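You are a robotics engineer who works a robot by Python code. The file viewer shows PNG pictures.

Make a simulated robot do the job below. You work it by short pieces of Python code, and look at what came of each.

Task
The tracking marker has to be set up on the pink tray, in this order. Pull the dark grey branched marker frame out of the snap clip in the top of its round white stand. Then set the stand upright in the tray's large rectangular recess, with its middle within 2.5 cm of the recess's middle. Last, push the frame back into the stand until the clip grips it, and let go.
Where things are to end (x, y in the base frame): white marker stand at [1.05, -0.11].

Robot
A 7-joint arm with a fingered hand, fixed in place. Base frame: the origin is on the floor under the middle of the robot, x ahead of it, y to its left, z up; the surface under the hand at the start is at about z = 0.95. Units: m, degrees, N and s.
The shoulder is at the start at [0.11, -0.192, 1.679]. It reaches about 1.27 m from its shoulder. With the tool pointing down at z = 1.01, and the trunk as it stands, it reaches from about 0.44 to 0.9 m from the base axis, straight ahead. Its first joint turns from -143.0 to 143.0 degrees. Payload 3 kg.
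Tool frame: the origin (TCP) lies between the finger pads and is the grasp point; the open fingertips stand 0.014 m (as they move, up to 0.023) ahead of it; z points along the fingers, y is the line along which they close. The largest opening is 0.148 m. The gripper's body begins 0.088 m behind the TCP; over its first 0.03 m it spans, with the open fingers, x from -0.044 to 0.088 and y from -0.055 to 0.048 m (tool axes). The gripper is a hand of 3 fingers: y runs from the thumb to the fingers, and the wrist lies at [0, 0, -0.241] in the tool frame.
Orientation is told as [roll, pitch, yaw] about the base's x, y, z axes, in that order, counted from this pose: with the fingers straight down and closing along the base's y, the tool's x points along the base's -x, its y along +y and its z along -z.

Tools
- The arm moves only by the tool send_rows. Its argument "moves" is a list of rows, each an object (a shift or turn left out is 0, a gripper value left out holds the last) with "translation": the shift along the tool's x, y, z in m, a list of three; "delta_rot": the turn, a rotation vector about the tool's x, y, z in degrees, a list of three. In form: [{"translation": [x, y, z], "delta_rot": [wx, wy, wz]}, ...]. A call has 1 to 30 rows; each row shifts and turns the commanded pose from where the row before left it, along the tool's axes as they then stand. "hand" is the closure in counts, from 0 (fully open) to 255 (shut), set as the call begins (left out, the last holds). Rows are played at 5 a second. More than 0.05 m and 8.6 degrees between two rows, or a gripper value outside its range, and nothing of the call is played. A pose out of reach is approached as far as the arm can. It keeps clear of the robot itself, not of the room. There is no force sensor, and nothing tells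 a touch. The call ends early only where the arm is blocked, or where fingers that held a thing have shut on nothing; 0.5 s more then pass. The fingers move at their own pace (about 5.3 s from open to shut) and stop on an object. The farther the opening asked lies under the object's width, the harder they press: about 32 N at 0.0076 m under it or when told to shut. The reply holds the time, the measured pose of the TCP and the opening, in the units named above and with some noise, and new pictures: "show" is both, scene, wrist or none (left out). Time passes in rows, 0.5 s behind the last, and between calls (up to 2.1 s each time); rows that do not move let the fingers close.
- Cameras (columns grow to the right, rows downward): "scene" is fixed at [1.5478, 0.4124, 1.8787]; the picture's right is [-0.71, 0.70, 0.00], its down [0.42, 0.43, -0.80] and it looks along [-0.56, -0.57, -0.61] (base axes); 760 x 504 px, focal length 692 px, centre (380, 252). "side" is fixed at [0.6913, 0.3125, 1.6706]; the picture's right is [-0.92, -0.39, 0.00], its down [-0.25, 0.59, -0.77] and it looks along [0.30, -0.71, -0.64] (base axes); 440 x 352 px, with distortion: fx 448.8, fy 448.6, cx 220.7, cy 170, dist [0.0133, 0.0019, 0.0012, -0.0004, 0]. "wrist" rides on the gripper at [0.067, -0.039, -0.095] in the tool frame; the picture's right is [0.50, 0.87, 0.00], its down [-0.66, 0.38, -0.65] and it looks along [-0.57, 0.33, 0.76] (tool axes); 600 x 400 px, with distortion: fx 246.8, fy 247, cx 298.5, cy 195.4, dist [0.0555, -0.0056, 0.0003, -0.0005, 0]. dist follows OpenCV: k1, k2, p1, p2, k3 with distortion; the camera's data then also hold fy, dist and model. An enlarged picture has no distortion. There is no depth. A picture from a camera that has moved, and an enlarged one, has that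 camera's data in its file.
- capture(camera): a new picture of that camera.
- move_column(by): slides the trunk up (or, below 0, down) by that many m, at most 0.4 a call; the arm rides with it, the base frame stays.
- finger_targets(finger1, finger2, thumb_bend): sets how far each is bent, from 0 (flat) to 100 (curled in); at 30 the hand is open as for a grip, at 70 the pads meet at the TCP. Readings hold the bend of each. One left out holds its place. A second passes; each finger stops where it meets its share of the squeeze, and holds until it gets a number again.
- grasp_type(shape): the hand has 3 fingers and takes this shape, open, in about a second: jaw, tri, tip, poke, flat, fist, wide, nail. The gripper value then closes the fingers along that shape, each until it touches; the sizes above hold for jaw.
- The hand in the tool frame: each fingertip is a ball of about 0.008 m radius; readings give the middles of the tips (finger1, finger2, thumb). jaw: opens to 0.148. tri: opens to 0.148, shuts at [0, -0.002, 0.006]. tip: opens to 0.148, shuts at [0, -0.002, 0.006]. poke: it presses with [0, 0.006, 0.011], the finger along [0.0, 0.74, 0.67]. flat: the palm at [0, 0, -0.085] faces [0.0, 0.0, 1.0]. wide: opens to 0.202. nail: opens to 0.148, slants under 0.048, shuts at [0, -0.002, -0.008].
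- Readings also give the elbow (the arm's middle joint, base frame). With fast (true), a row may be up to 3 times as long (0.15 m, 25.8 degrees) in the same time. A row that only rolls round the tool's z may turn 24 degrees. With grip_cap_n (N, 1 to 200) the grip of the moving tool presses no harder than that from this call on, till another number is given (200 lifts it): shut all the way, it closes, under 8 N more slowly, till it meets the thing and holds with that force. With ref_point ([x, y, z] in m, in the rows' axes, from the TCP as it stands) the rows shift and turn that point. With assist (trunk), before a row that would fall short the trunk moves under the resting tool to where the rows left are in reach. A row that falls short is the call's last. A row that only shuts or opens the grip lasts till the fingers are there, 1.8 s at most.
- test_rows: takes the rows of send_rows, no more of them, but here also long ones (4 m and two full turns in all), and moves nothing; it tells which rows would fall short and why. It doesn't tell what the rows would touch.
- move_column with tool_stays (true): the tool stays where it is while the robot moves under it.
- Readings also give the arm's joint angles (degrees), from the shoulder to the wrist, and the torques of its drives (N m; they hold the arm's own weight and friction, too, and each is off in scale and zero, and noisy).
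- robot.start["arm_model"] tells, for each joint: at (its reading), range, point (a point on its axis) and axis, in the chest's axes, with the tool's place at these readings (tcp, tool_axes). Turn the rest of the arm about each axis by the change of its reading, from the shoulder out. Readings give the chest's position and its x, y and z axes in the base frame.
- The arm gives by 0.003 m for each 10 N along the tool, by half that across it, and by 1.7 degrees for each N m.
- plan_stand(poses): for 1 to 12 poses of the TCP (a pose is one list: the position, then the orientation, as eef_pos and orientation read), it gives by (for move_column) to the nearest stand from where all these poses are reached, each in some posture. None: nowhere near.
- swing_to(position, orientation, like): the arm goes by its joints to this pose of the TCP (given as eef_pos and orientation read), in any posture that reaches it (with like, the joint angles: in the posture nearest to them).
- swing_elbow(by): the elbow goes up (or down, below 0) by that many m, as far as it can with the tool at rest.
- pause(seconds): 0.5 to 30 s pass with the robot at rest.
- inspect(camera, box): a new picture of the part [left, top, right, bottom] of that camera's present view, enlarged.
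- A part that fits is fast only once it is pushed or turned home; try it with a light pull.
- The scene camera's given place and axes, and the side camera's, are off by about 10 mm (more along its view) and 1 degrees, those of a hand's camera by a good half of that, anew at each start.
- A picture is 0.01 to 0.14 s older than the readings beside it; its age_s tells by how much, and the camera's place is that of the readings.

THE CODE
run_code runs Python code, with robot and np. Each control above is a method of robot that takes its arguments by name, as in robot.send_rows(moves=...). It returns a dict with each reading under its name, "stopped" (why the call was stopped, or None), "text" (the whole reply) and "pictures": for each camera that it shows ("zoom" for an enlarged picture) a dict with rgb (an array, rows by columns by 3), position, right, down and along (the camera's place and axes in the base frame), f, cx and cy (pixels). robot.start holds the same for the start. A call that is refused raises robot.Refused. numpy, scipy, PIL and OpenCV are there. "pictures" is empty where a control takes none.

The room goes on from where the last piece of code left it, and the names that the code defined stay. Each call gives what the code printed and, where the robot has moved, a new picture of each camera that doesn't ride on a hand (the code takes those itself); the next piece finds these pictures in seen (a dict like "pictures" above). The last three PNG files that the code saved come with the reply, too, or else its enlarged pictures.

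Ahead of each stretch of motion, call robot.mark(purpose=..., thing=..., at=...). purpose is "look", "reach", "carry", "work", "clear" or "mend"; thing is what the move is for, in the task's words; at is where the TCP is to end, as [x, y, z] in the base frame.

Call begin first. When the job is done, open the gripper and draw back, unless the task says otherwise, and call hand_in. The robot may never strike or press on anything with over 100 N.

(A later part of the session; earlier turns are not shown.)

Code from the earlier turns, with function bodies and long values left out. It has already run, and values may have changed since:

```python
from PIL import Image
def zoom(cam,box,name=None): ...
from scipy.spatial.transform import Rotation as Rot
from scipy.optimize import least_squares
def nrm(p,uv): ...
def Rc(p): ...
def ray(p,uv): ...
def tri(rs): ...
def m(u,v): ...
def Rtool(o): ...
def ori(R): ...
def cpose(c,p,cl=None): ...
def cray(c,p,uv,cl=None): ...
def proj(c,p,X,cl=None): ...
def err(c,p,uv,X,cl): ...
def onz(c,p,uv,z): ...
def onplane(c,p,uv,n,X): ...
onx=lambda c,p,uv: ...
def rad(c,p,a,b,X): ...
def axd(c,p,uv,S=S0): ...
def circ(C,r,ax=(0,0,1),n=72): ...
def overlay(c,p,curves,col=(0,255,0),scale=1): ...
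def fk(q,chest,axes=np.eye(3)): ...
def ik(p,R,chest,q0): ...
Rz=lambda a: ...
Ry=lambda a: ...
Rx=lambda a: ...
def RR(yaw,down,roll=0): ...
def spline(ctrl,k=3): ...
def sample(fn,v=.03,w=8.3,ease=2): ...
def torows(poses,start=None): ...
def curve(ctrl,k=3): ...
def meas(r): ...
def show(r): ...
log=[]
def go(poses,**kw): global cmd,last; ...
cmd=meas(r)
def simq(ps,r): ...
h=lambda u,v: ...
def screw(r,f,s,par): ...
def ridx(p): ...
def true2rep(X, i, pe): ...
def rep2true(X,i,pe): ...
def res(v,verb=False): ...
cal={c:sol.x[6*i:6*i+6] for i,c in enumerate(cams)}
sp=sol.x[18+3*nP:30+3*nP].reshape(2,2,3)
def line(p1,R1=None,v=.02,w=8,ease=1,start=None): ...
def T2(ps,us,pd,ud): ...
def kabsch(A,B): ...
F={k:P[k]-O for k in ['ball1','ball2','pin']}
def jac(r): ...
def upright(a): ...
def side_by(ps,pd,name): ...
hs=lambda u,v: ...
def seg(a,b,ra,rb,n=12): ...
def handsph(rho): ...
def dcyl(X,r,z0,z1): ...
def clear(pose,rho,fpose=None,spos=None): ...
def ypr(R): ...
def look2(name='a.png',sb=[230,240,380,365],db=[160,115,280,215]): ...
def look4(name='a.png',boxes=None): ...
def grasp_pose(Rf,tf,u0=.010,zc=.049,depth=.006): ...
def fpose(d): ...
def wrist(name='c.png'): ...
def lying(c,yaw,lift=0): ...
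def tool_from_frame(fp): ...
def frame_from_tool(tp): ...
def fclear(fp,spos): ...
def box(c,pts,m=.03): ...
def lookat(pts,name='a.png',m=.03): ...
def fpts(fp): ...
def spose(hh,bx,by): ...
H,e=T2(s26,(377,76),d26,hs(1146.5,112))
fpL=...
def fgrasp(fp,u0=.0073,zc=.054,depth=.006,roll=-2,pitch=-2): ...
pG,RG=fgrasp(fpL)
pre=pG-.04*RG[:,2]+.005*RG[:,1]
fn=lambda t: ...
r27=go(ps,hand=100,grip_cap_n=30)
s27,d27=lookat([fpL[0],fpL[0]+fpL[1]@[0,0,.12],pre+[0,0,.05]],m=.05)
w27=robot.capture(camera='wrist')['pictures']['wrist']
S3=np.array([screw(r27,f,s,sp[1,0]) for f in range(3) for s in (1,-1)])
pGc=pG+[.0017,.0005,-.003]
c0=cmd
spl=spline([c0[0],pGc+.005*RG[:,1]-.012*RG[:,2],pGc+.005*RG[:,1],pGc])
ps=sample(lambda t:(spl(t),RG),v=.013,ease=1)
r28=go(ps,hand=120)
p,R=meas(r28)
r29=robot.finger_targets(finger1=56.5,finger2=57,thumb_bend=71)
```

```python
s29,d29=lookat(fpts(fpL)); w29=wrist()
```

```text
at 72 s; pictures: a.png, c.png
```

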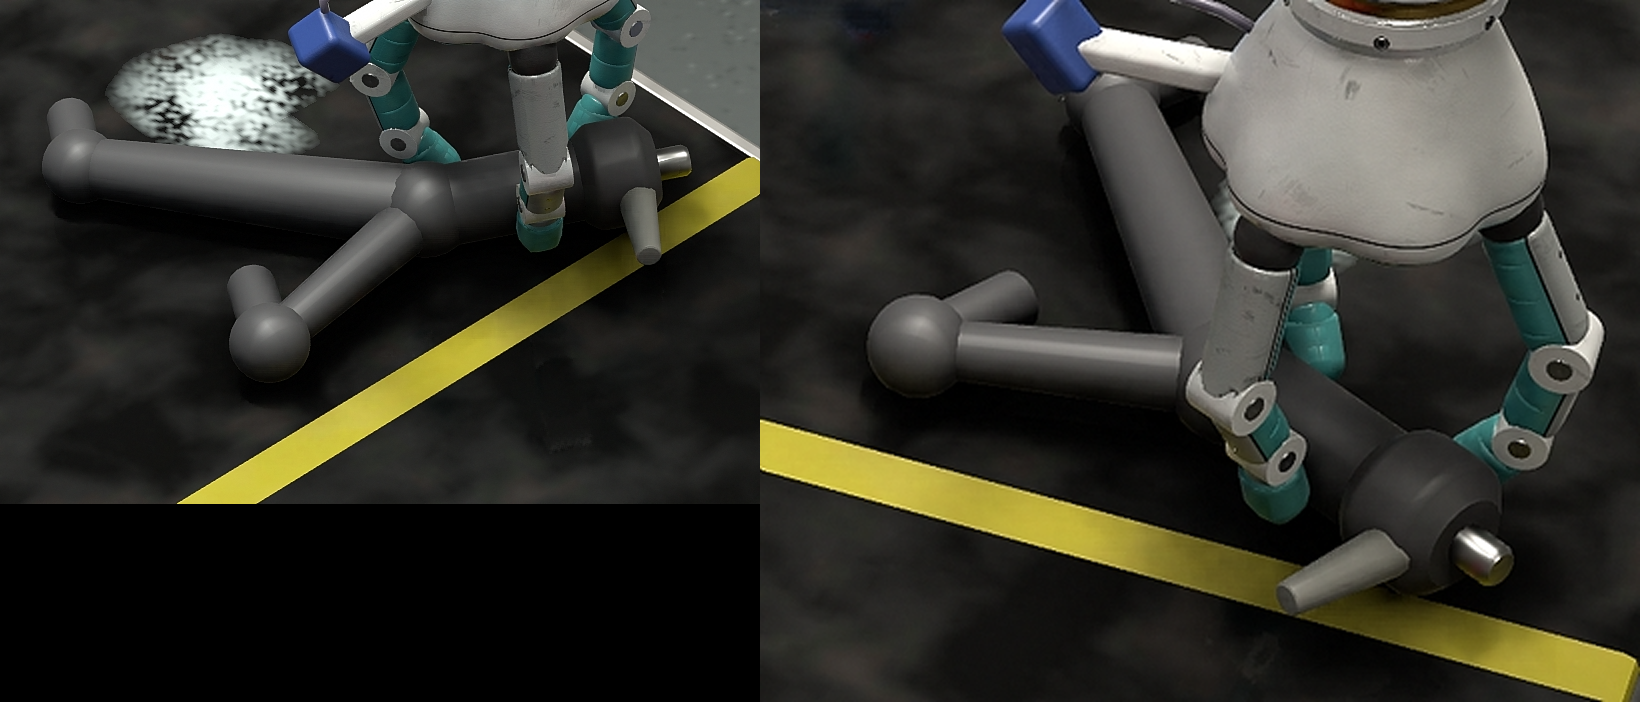

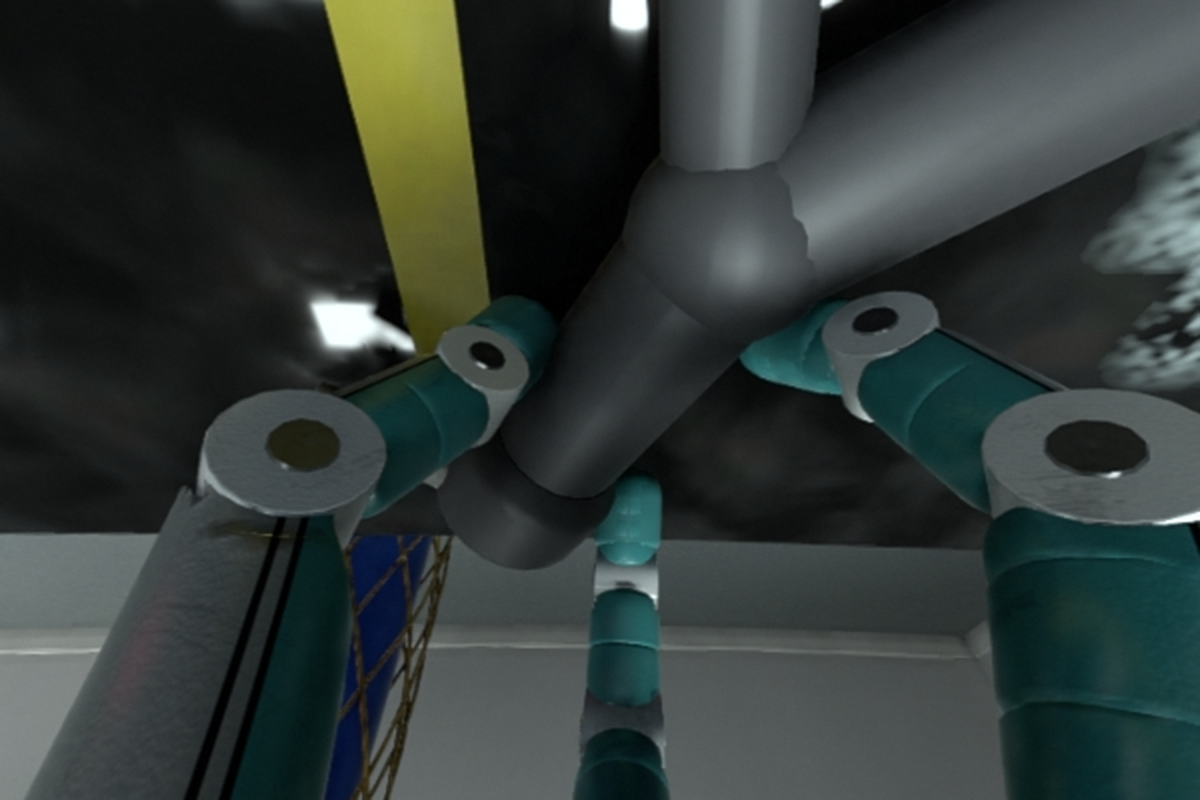

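```python
FF=dict(F); FF['peg']=np.array([0,0,-.0128])
def fitpose(ob,fp0):
    def f(v):
        R=Rot.from_rotvec(v[3:]).as_matrix()@fp0[1]; t=fp0[0]+v[:3]
        return np.concatenate([err(c,p,uv,t+R@FF[k],cal) for k,c,p,uv in ob])*1000
    s=least_squares(f,np.zeros(6)); R=Rot.from_rotvec(s.x[3:]).as_matrix()@fp0[1]; t=fp0[0]+s.x[:3]
    print('res',s.fun.round(1),'origin',t,'axis',R[:,2],'ypr',Rot.from_matrix(R).as_euler('ZYX',degrees=True).round(2)); return t,R
fp29=fitpose([('ball1','scene',s29,(78,166.5)),('ball2','scene',s29,(269.5,342)),('ball2','side',d29,hs(918,345.5)),('pin','scene',s29,(649,256)),('pin','side',d29,hs(1287.5,597.5)),('peg','scene',s29,(687.5,159.5)),('peg','side',d29,hs(1500,570))],fpL)
p,R=meas(r29); tin,Rin=R.T@(fp29[0]-p),R.T@fp29[1]; print(tin,Rin); print([fp29[1].T@(p+R@np.array(t)-fp29[0]) for t in r29['fingertips']])
RI=Rz(-1.2)
pI,RIt=tool_from_frame((H+[0,0,.028],RI)); c0=cmd
rv=Rot.from_matrix(RIt@c0[1].T).as_rotvec()
spl=spline([[*c0[0],0],[*(c0[0]+[0,0,.05]),.03],[.90,-.46,1.12,.4],[1.0,-.27,1.245,.88],[*(pI+[0,-.005,.035]),1],[*pI,1]])
fn=lambda t:(spl(t)[:3],Rot.from_rotvec(rv*spl(t)[3]).as_matrix()@c0[1])
ps=sample(fn,v=.028,w=6,ease=3); print(len(ps)); print([fclear(frame_from_tool(q),H) for q in ps])
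t=robot.test_rows(moves=torows(ps+[(pI-[0,0,.035],RIt)]))['text']; print(t)
```

```text
res [-0.3  0.1  0.7 -0.2  0.5 -0.  -0.2  0.1 -0.4  0.1 -0.   0.2 -0.1 -0.4] origin [ 0.8033 -0.4665  0.9742] axis [ 0.8691 -0.4937 -0.0311] ypr [ 151.12   88.22 -179.28]
[-0.0533 -0.007   0.0041] [[-0.0276  0.0401  0.9988]
 [-0.0131 -0.9991  0.0397]
 [ 0.9995 -0.012   0.0281]]
[array([-0.0006, -0.0261,  0.083 ]), array([ 0.0015, -0.03  ,  0.0245]), array([0.0049, 0.0176, 0.0529])]
25
[(4, 327), (16, 325), (34, 321), (55, 314), (71, 305), (86, 296), (99, 286), (112, 275), (123, 263), (134, 250), (145, 229), (156, 207), (167, 185), (177, 162), (186, 141), (195, 120), (202, 100), (209, 83), (214, 71), (218, 64), (220, 47), (217, 33), (210, 25), (201, 15), (194, 9)]
every row is in reach
fingertips at the last pose, as now bent (base frame): [[1.047, -0.133, 1.215], [1.049, -0.138, 1.156], [1.053, -0.091, 1.184]]
at 72 s; pictures: scene, side
```

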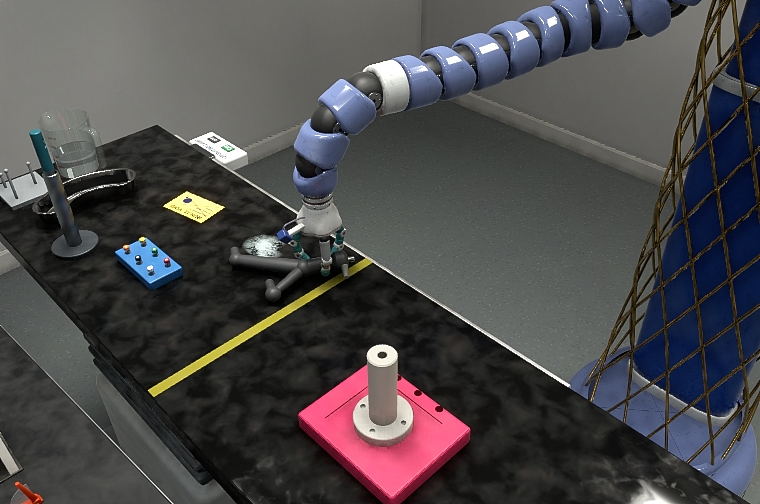

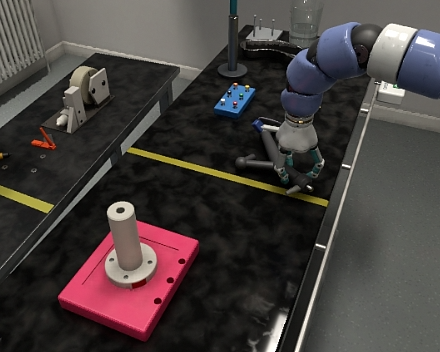

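```python
robot.mark(purpose='carry',thing='dark grey branched marker frame',at=pI.tolist())
r30=go(ps)
def lookI(r):
    fp=frame_from_tool(meas(r)); pts=fpts(fp)
    s1,d1=lookat(pts[:2]+[fp[0]+[0,0,.1]],'a.png',m=.025); s2,d2=lookat([pts[2],H,H+[0,-.02,0],fp[0]+[0,0,.03]],'b.png',m=.025)
    print(proj('scene',s1,np.array(pts[:2])).round(1).tolist(),(proj('side',d1,np.array(pts[:2]))*2+[760.5,.5]).round(1).tolist())
    print(proj('scene',s2,np.array(pts[2:]+[H])).round(1).tolist(),(proj('side',d2,np.array(pts[2:]+[H]))*2+[760.5,.5]).round(1).tolist())
    return s1,d1,s2,d2
s1,d1,s2,d2=lookI(r30); w30=wrist()
```

```text
t 77.8 stopped None pos [ 1.0439 -0.1109  1.2191] dpos [-0.0005  0.0027  0.0005] drot [-0.27  0.24  0.31]
 gap 0.0373 bend [55.0, 54.0, 66.0] tips [[0.0288, 0.0199, 0.0058], [-0.0298, 0.022, 0.006], [-0.0002, -0.0228, 0.0111]]
 q [24.0, 10.7, -27.2, 16.7, -35.7, -5.3, 77.6] tau [-2.24, 17.24, -8.78, 2.32, 0.19, 2.0, 0.12] chest [0.0028, -0.0018, 1.4939]
[[251.0, 70.7], [512.8, 378.5]] [[1331.3, 93.2], [1074.8, 545.8]]
[[538.7, 363.0], [321.2, 312.0], [309.5, 367.5]] [[1023.6, 533.4], [1296.1, 412.2], [1317.0, 478.4]]
at 78 s; pictures: scene, side, a.png, b.png, c.png
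```

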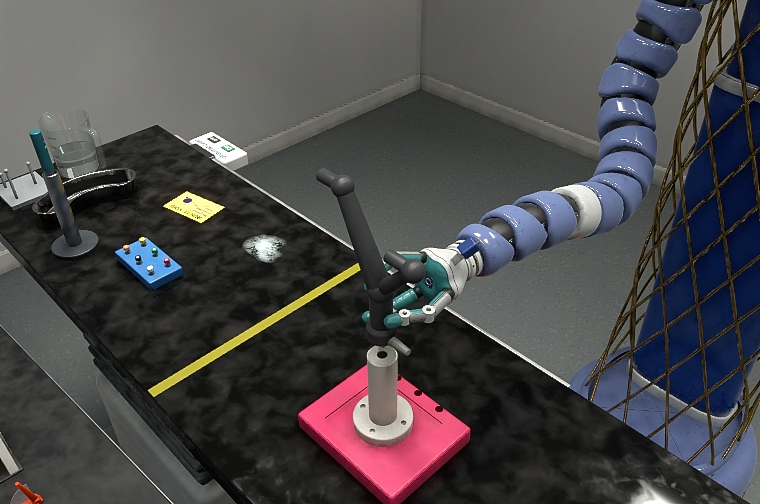

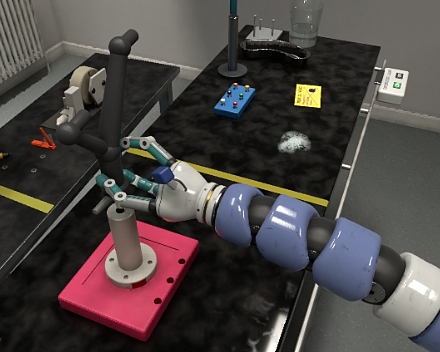

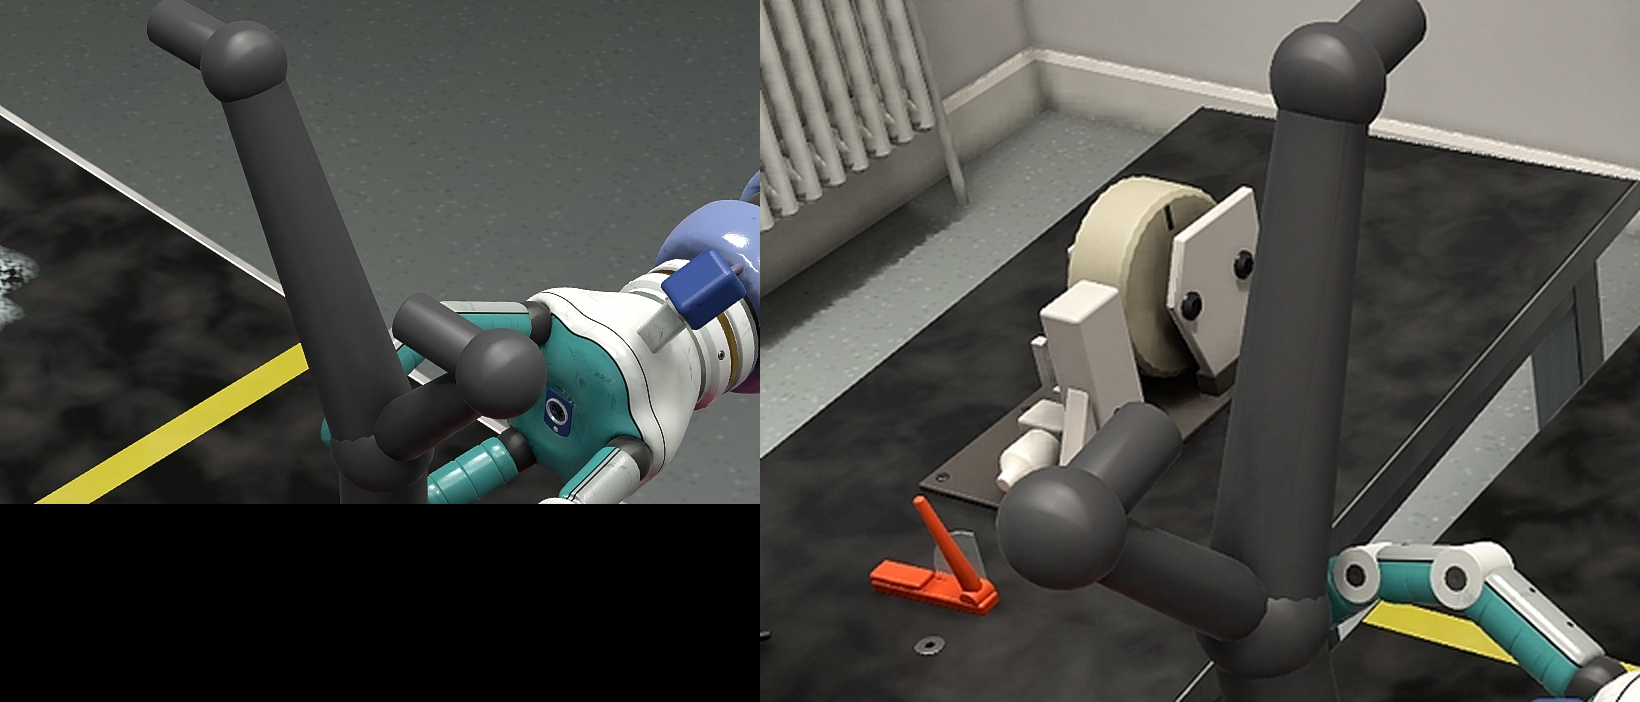

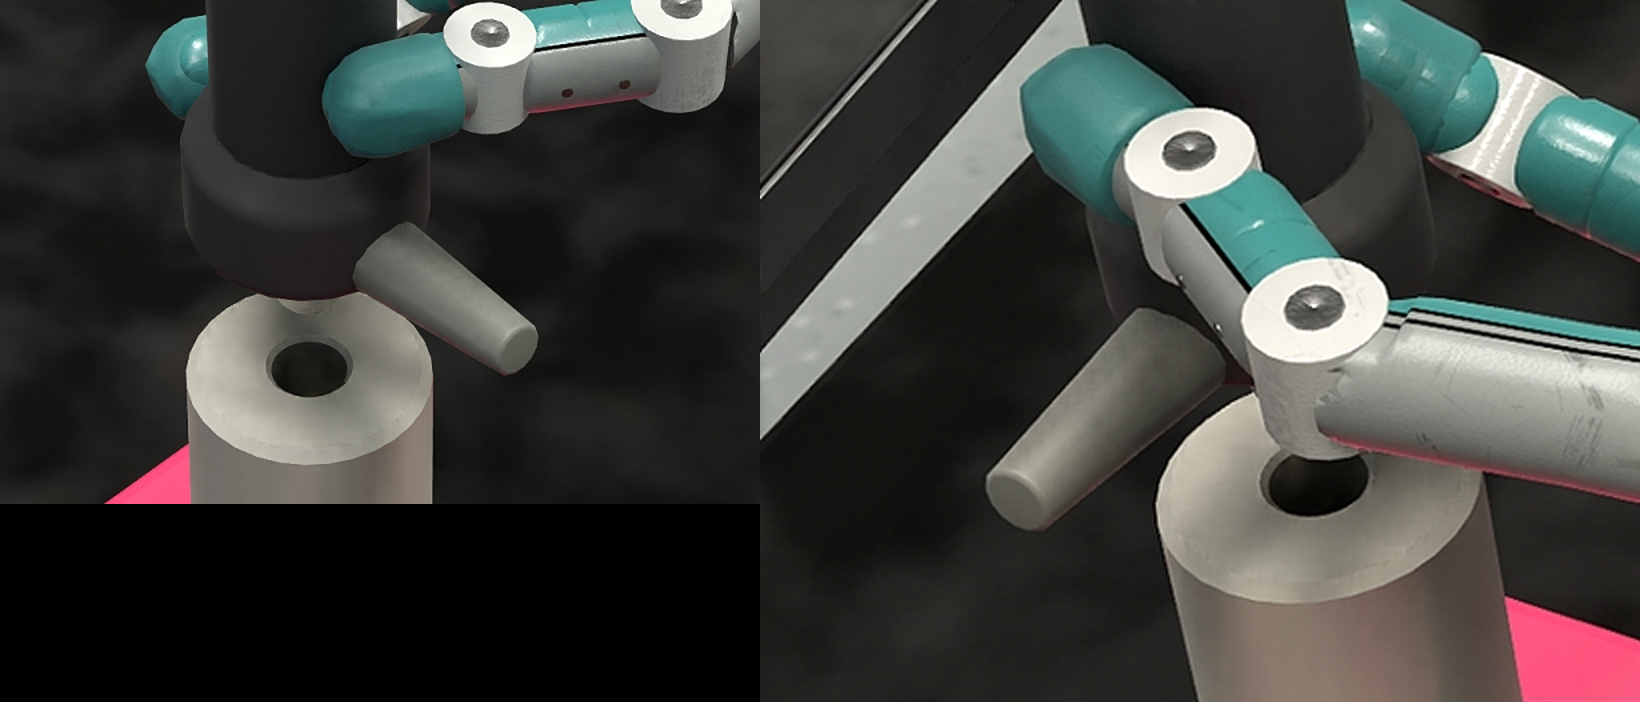

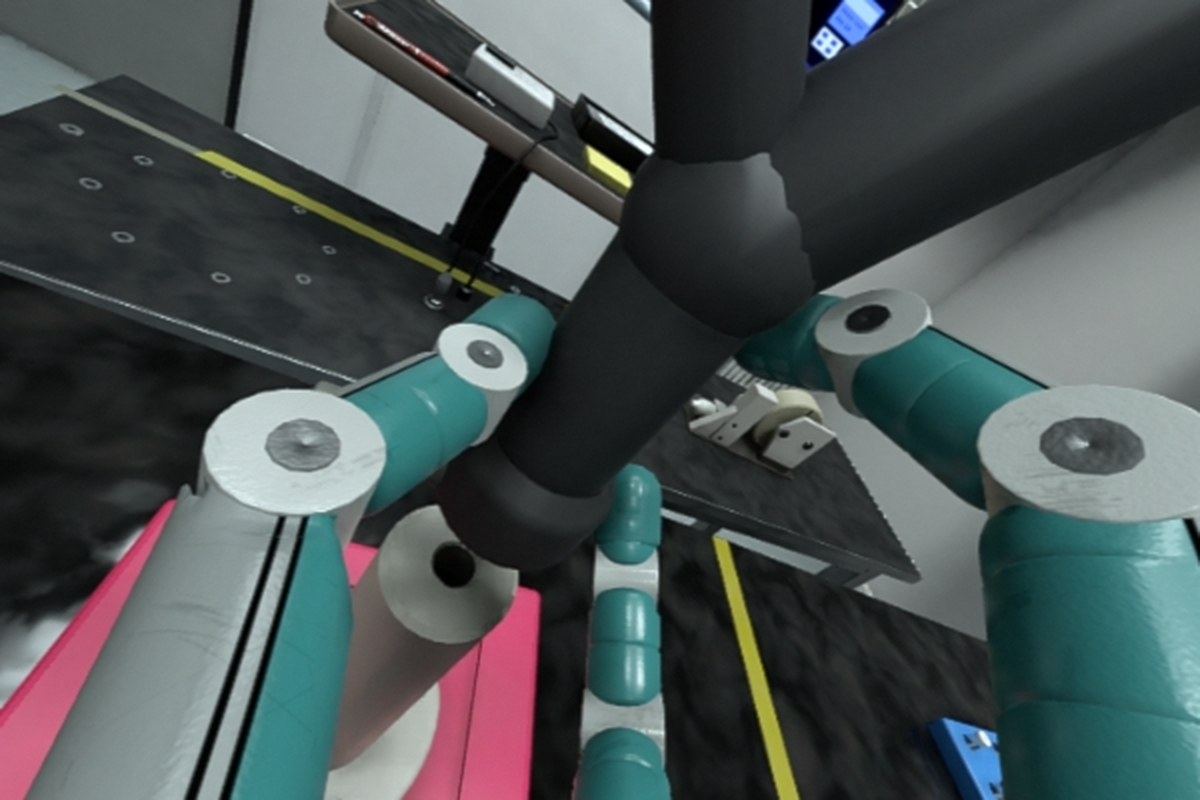

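```python
def obsI(s1,d1,s2,d2,b1,b2,pn):
    return [('ball1','scene',s1,b1[0]),('ball1','side',d1,hs(*b1[1])),('ball2','scene',s1,b2[0]),('ball2','side',d1,hs(*b2[1])),('pin','scene',s2,pn[0]),('pin','side',d2,hs(*pn[1]))]
fp30=fitpose(obsI(s1,d1,s2,d2,[(244,63),(1328,79.5)],[(501.5,372.5),(1062.5,528)],[(520,349),(1016,499)]),frame_from_tool(meas(r30)))
H,e=T2(s2,(309.5,365.5),d2,hs(1317,477)); print('hole',H,e)
print('peg-hole',fp30[0]+fp30[1]@FF['peg']-H)
p,R=meas(r30); tin,Rin=R.T@(fp30[0]-p),R.T@fp30[1]; print(tin); print([fp30[1].T@(p+R@np.array(t)-fp30[0]) for t in r30['fingertips']])
def ovI(fp,s2,d2,name='a.png'):
    cs=[circ(fp[0]+fp[1]@[0,0,z],r,fp[1][:,2],n=40) for z,r in [(-.0128,.005),(.008,.0217),(.026,.0217),(.033,.0168)]]+[circ(H,.008,n=30),circ(H-[0,0,.002],.0222,n=50)]
    a=dict(s2); a['rgb']=overlay('scene',s2,cs); b=dict(d2); b['rgb']=overlay('side',d2,cs); side_by(a,b,name)
ovI(fp30,s2,d2)
```

```text
res [ 0.  -0.2 -0.  -0.5 -0.2  0.5  0.4 -0.   0.2  0.2 -0.1  0.1] origin [ 1.0502 -0.1085  1.1689] axis [0.0146 0.0063 0.9999] ypr [-2.16  0.82 -0.39]
hole [ 1.0501 -0.1089  1.1375] 0.05
peg-hole [-0.0001  0.0002  0.0186]
[-0.0502 -0.0048  0.005 ]
[array([-0.0021, -0.0217,  0.0798]), array([ 0.0004, -0.026 ,  0.0214]), array([0.004 , 0.0199, 0.0495])]
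at 78 s; pictures: a.png
```

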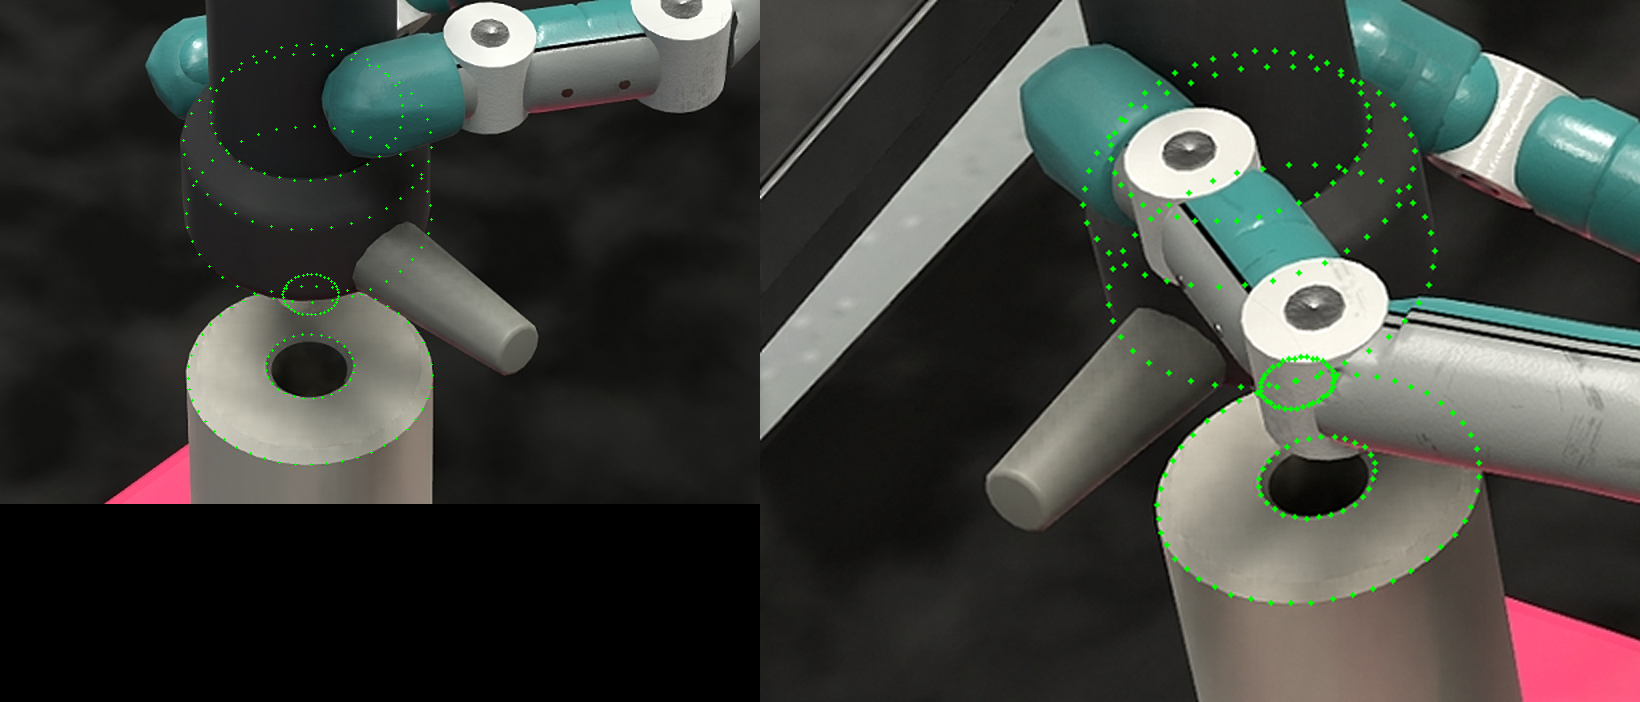

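```python
def move_frame(fp,tip_target,Rt=None,v=.006,**kw):
    tip=fp[0]+fp[1]@FF['peg']; dR=upright(fp[1][:,2]) if Rt is None else Rt@fp[1].T
    return go(line(np.array(tip_target)+dR@(cmd[0]-tip),dR@cmd[1],v=v,w=1),**kw)
robot.mark(purpose='work',thing='dark grey branched marker frame',at=(cmd[0]-[0,0,.0314]).tolist())
r31=move_frame(fp30,H+[-.0002,.0005,.0025],RI)
s1,d1,s2,d2=lookI(r31); w31=wrist()
```

```text
t 79.1 stopped None pos [ 1.0417 -0.1129  1.2051] dpos [-0.0018  0.0009  0.0027] drot [0.05 0.2  0.08]
 gap 0.0373 bend [55.0, 54.0, 66.0] tips [[0.0288, 0.0199, 0.0058], [-0.0298, 0.022, 0.006], [-0.0002, -0.0228, 0.0111]]
 q [25.2, 10.2, -27.0, 16.2, -28.8, -4.1, 71.5] tau [-2.2, 17.61, -8.34, 4.06, 0.12, 1.9, 0.24] chest [0.0027, -0.0017, 1.4939]
[[253.2, 71.1], [511.3, 377.6]] [[1332.4, 95.1], [1071.2, 544.5]]
[[534.0, 365.9], [318.3, 315.0], [316.6, 339.2]] [[1038.0, 533.9], [1306.4, 416.5], [1299.1, 440.8]]
at 79 s; pictures: scene, side, a.png, b.png, c.png
```

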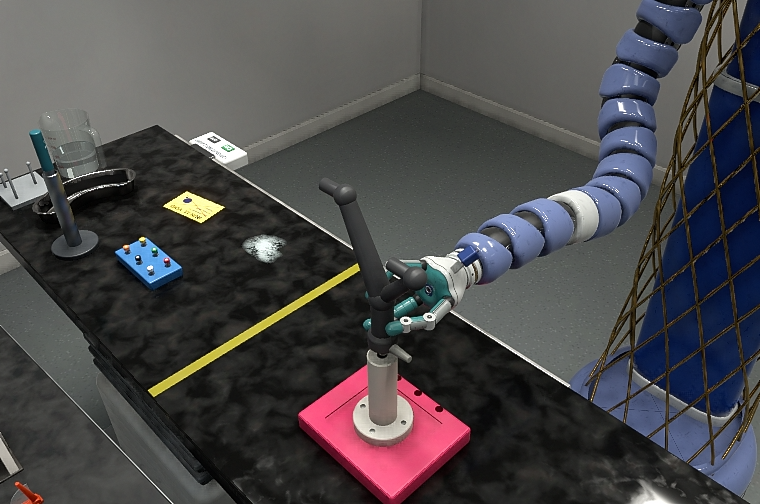

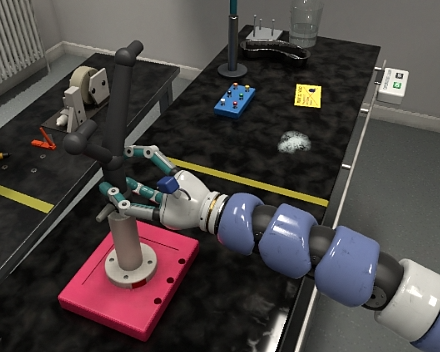

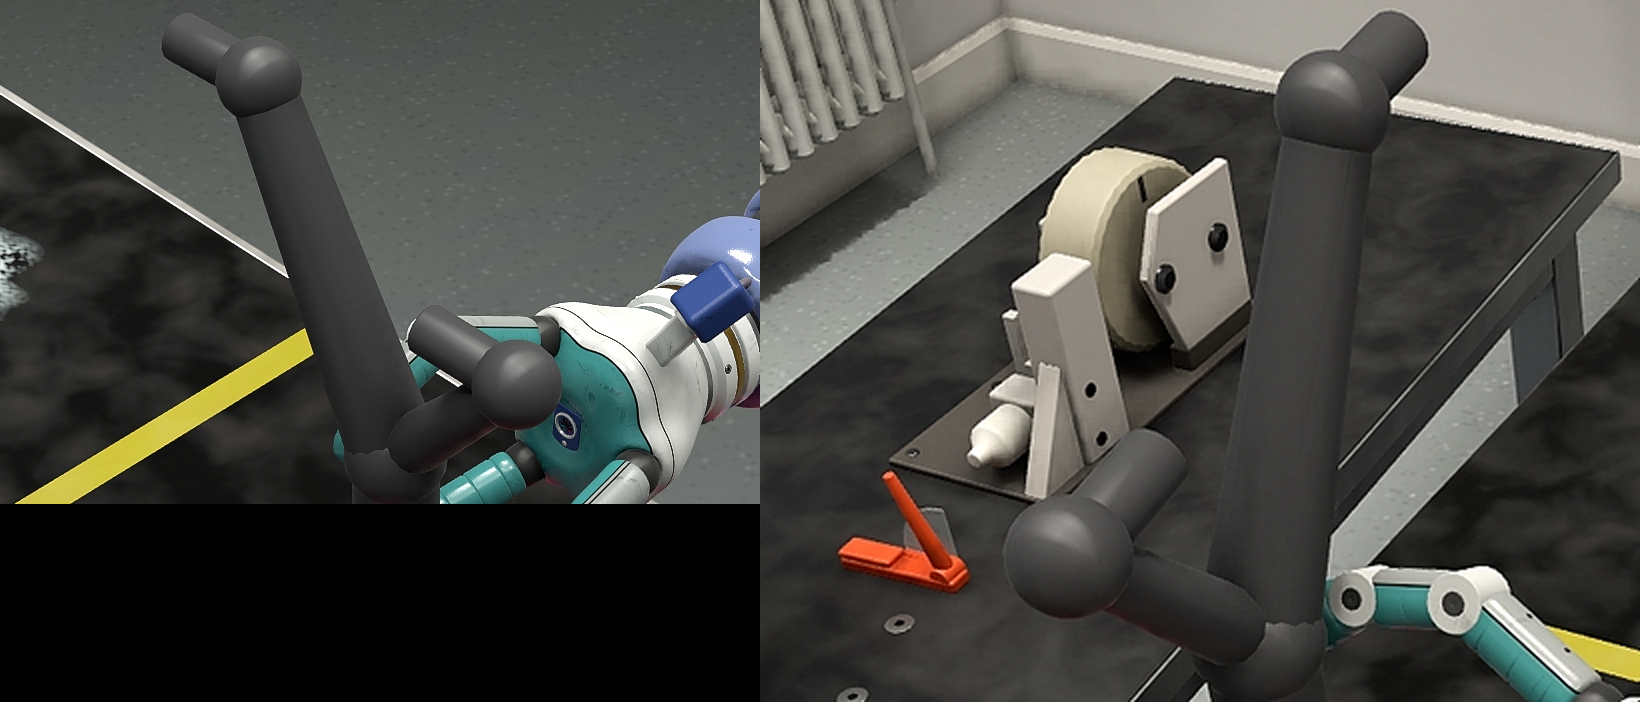

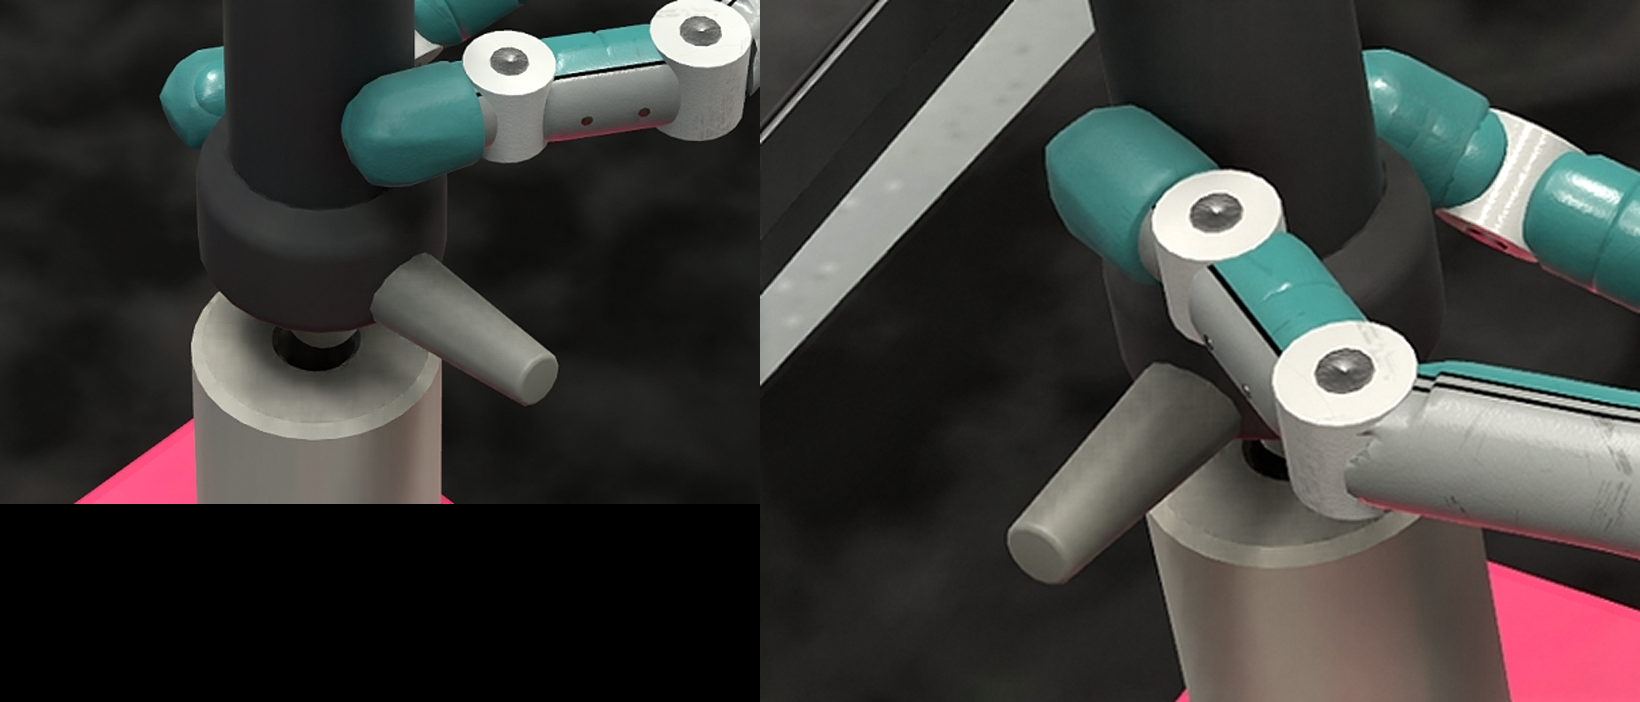

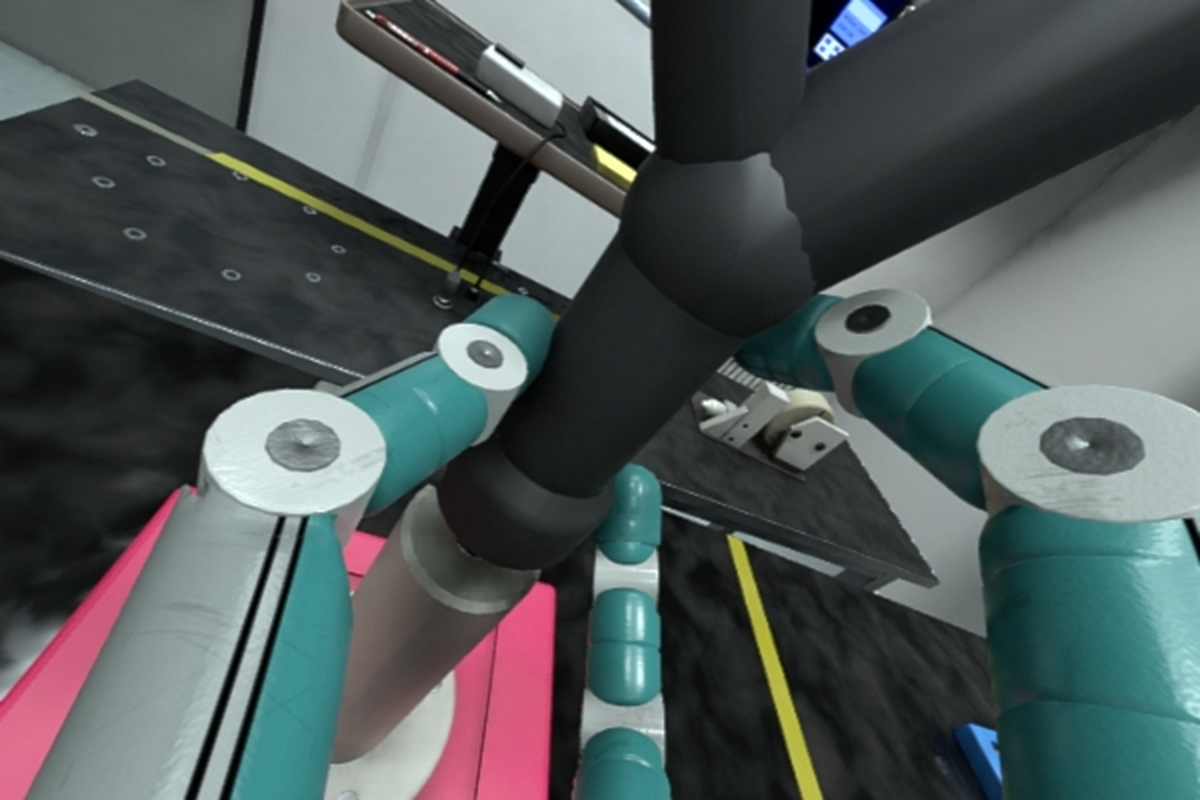

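```python
fp31=fitpose(obsI(s1,d1,s2,d2,[(259,79),(1332,106.5)],[(516.5,385),(1067.5,555)],[(539,379),(1036.5,553.5)]),frame_from_tool(meas(r31)))
print('peg-hole',fp31[0]+fp31[1]@FF['peg']-H); ovI(fp31,s2,d2)
```

```text
res [-0.1 -0.6 -0.1 -0.2 -0.4  0.2  0.3  0.4  0.2  0.2 -0.2  0.2] origin [ 1.0484 -0.1084  1.1528] axis [-0.0007 -0.0028  1.    ] ypr [-1.71 -0.03  0.16]
peg-hole [-0.0017  0.0005  0.0025]
at 79 s; pictures: a.png
```

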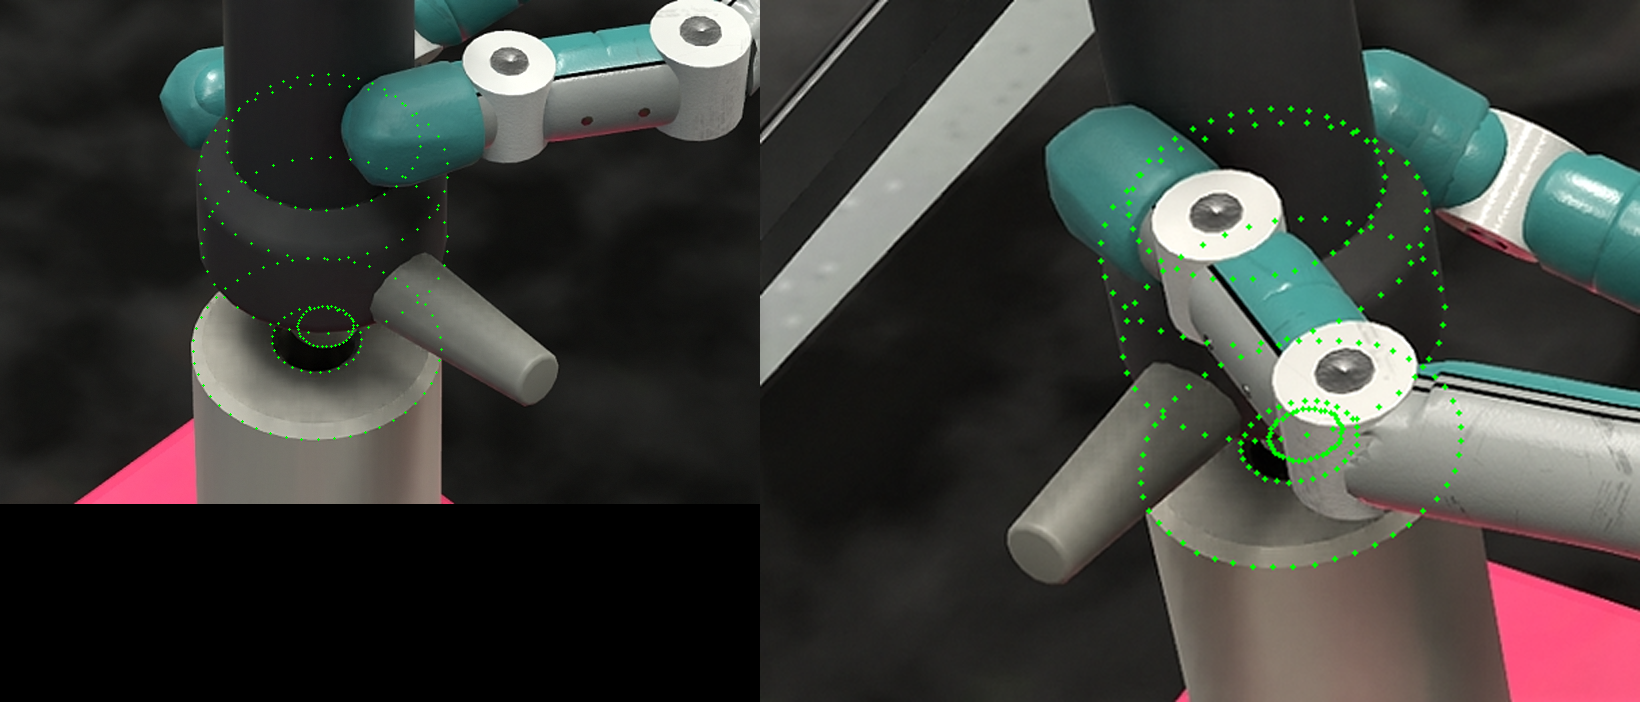

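```python
p0,Rc_=cmd
r32=go([(p0+d,Rc_) for d in np.array([[.0018,-.0003,-.0005],[.0018,-.0003,-.003],[.0018,-.0003,-.006],[.0018,-.0003,-.009]])])
s1,d1,s2,d2=lookI(r32); w32=wrist()
```

```text
t 80.2 stopped None pos [ 1.0434 -0.1127  1.1953] dpos [-0.0019  0.0014  0.0019] drot [0.04 0.07 0.08]
 gap 0.0373 bend [55.0, 54.0, 66.0] tips [[0.0288, 0.0199, 0.0058], [-0.0298, 0.022, 0.006], [-0.0002, -0.0228, 0.0111]]
 q [25.7, 10.3, -26.7, 15.7, -30.0, -3.6, 73.4] tau [-1.61, 17.46, -8.31, 4.19, 0.23, 1.88, 0.19] chest [0.0027, -0.0017, 1.4939]
[[252.9, 70.7], [511.1, 378.9]] [[1332.3, 92.4], [1069.7, 546.3]]
[[529.2, 368.9], [311.1, 315.4], [315.6, 295.2]] [[1035.9, 532.7], [1306.4, 410.3], [1300.9, 387.7]]
at 80 s; pictures: scene, side, a.png, b.png, c.png
```

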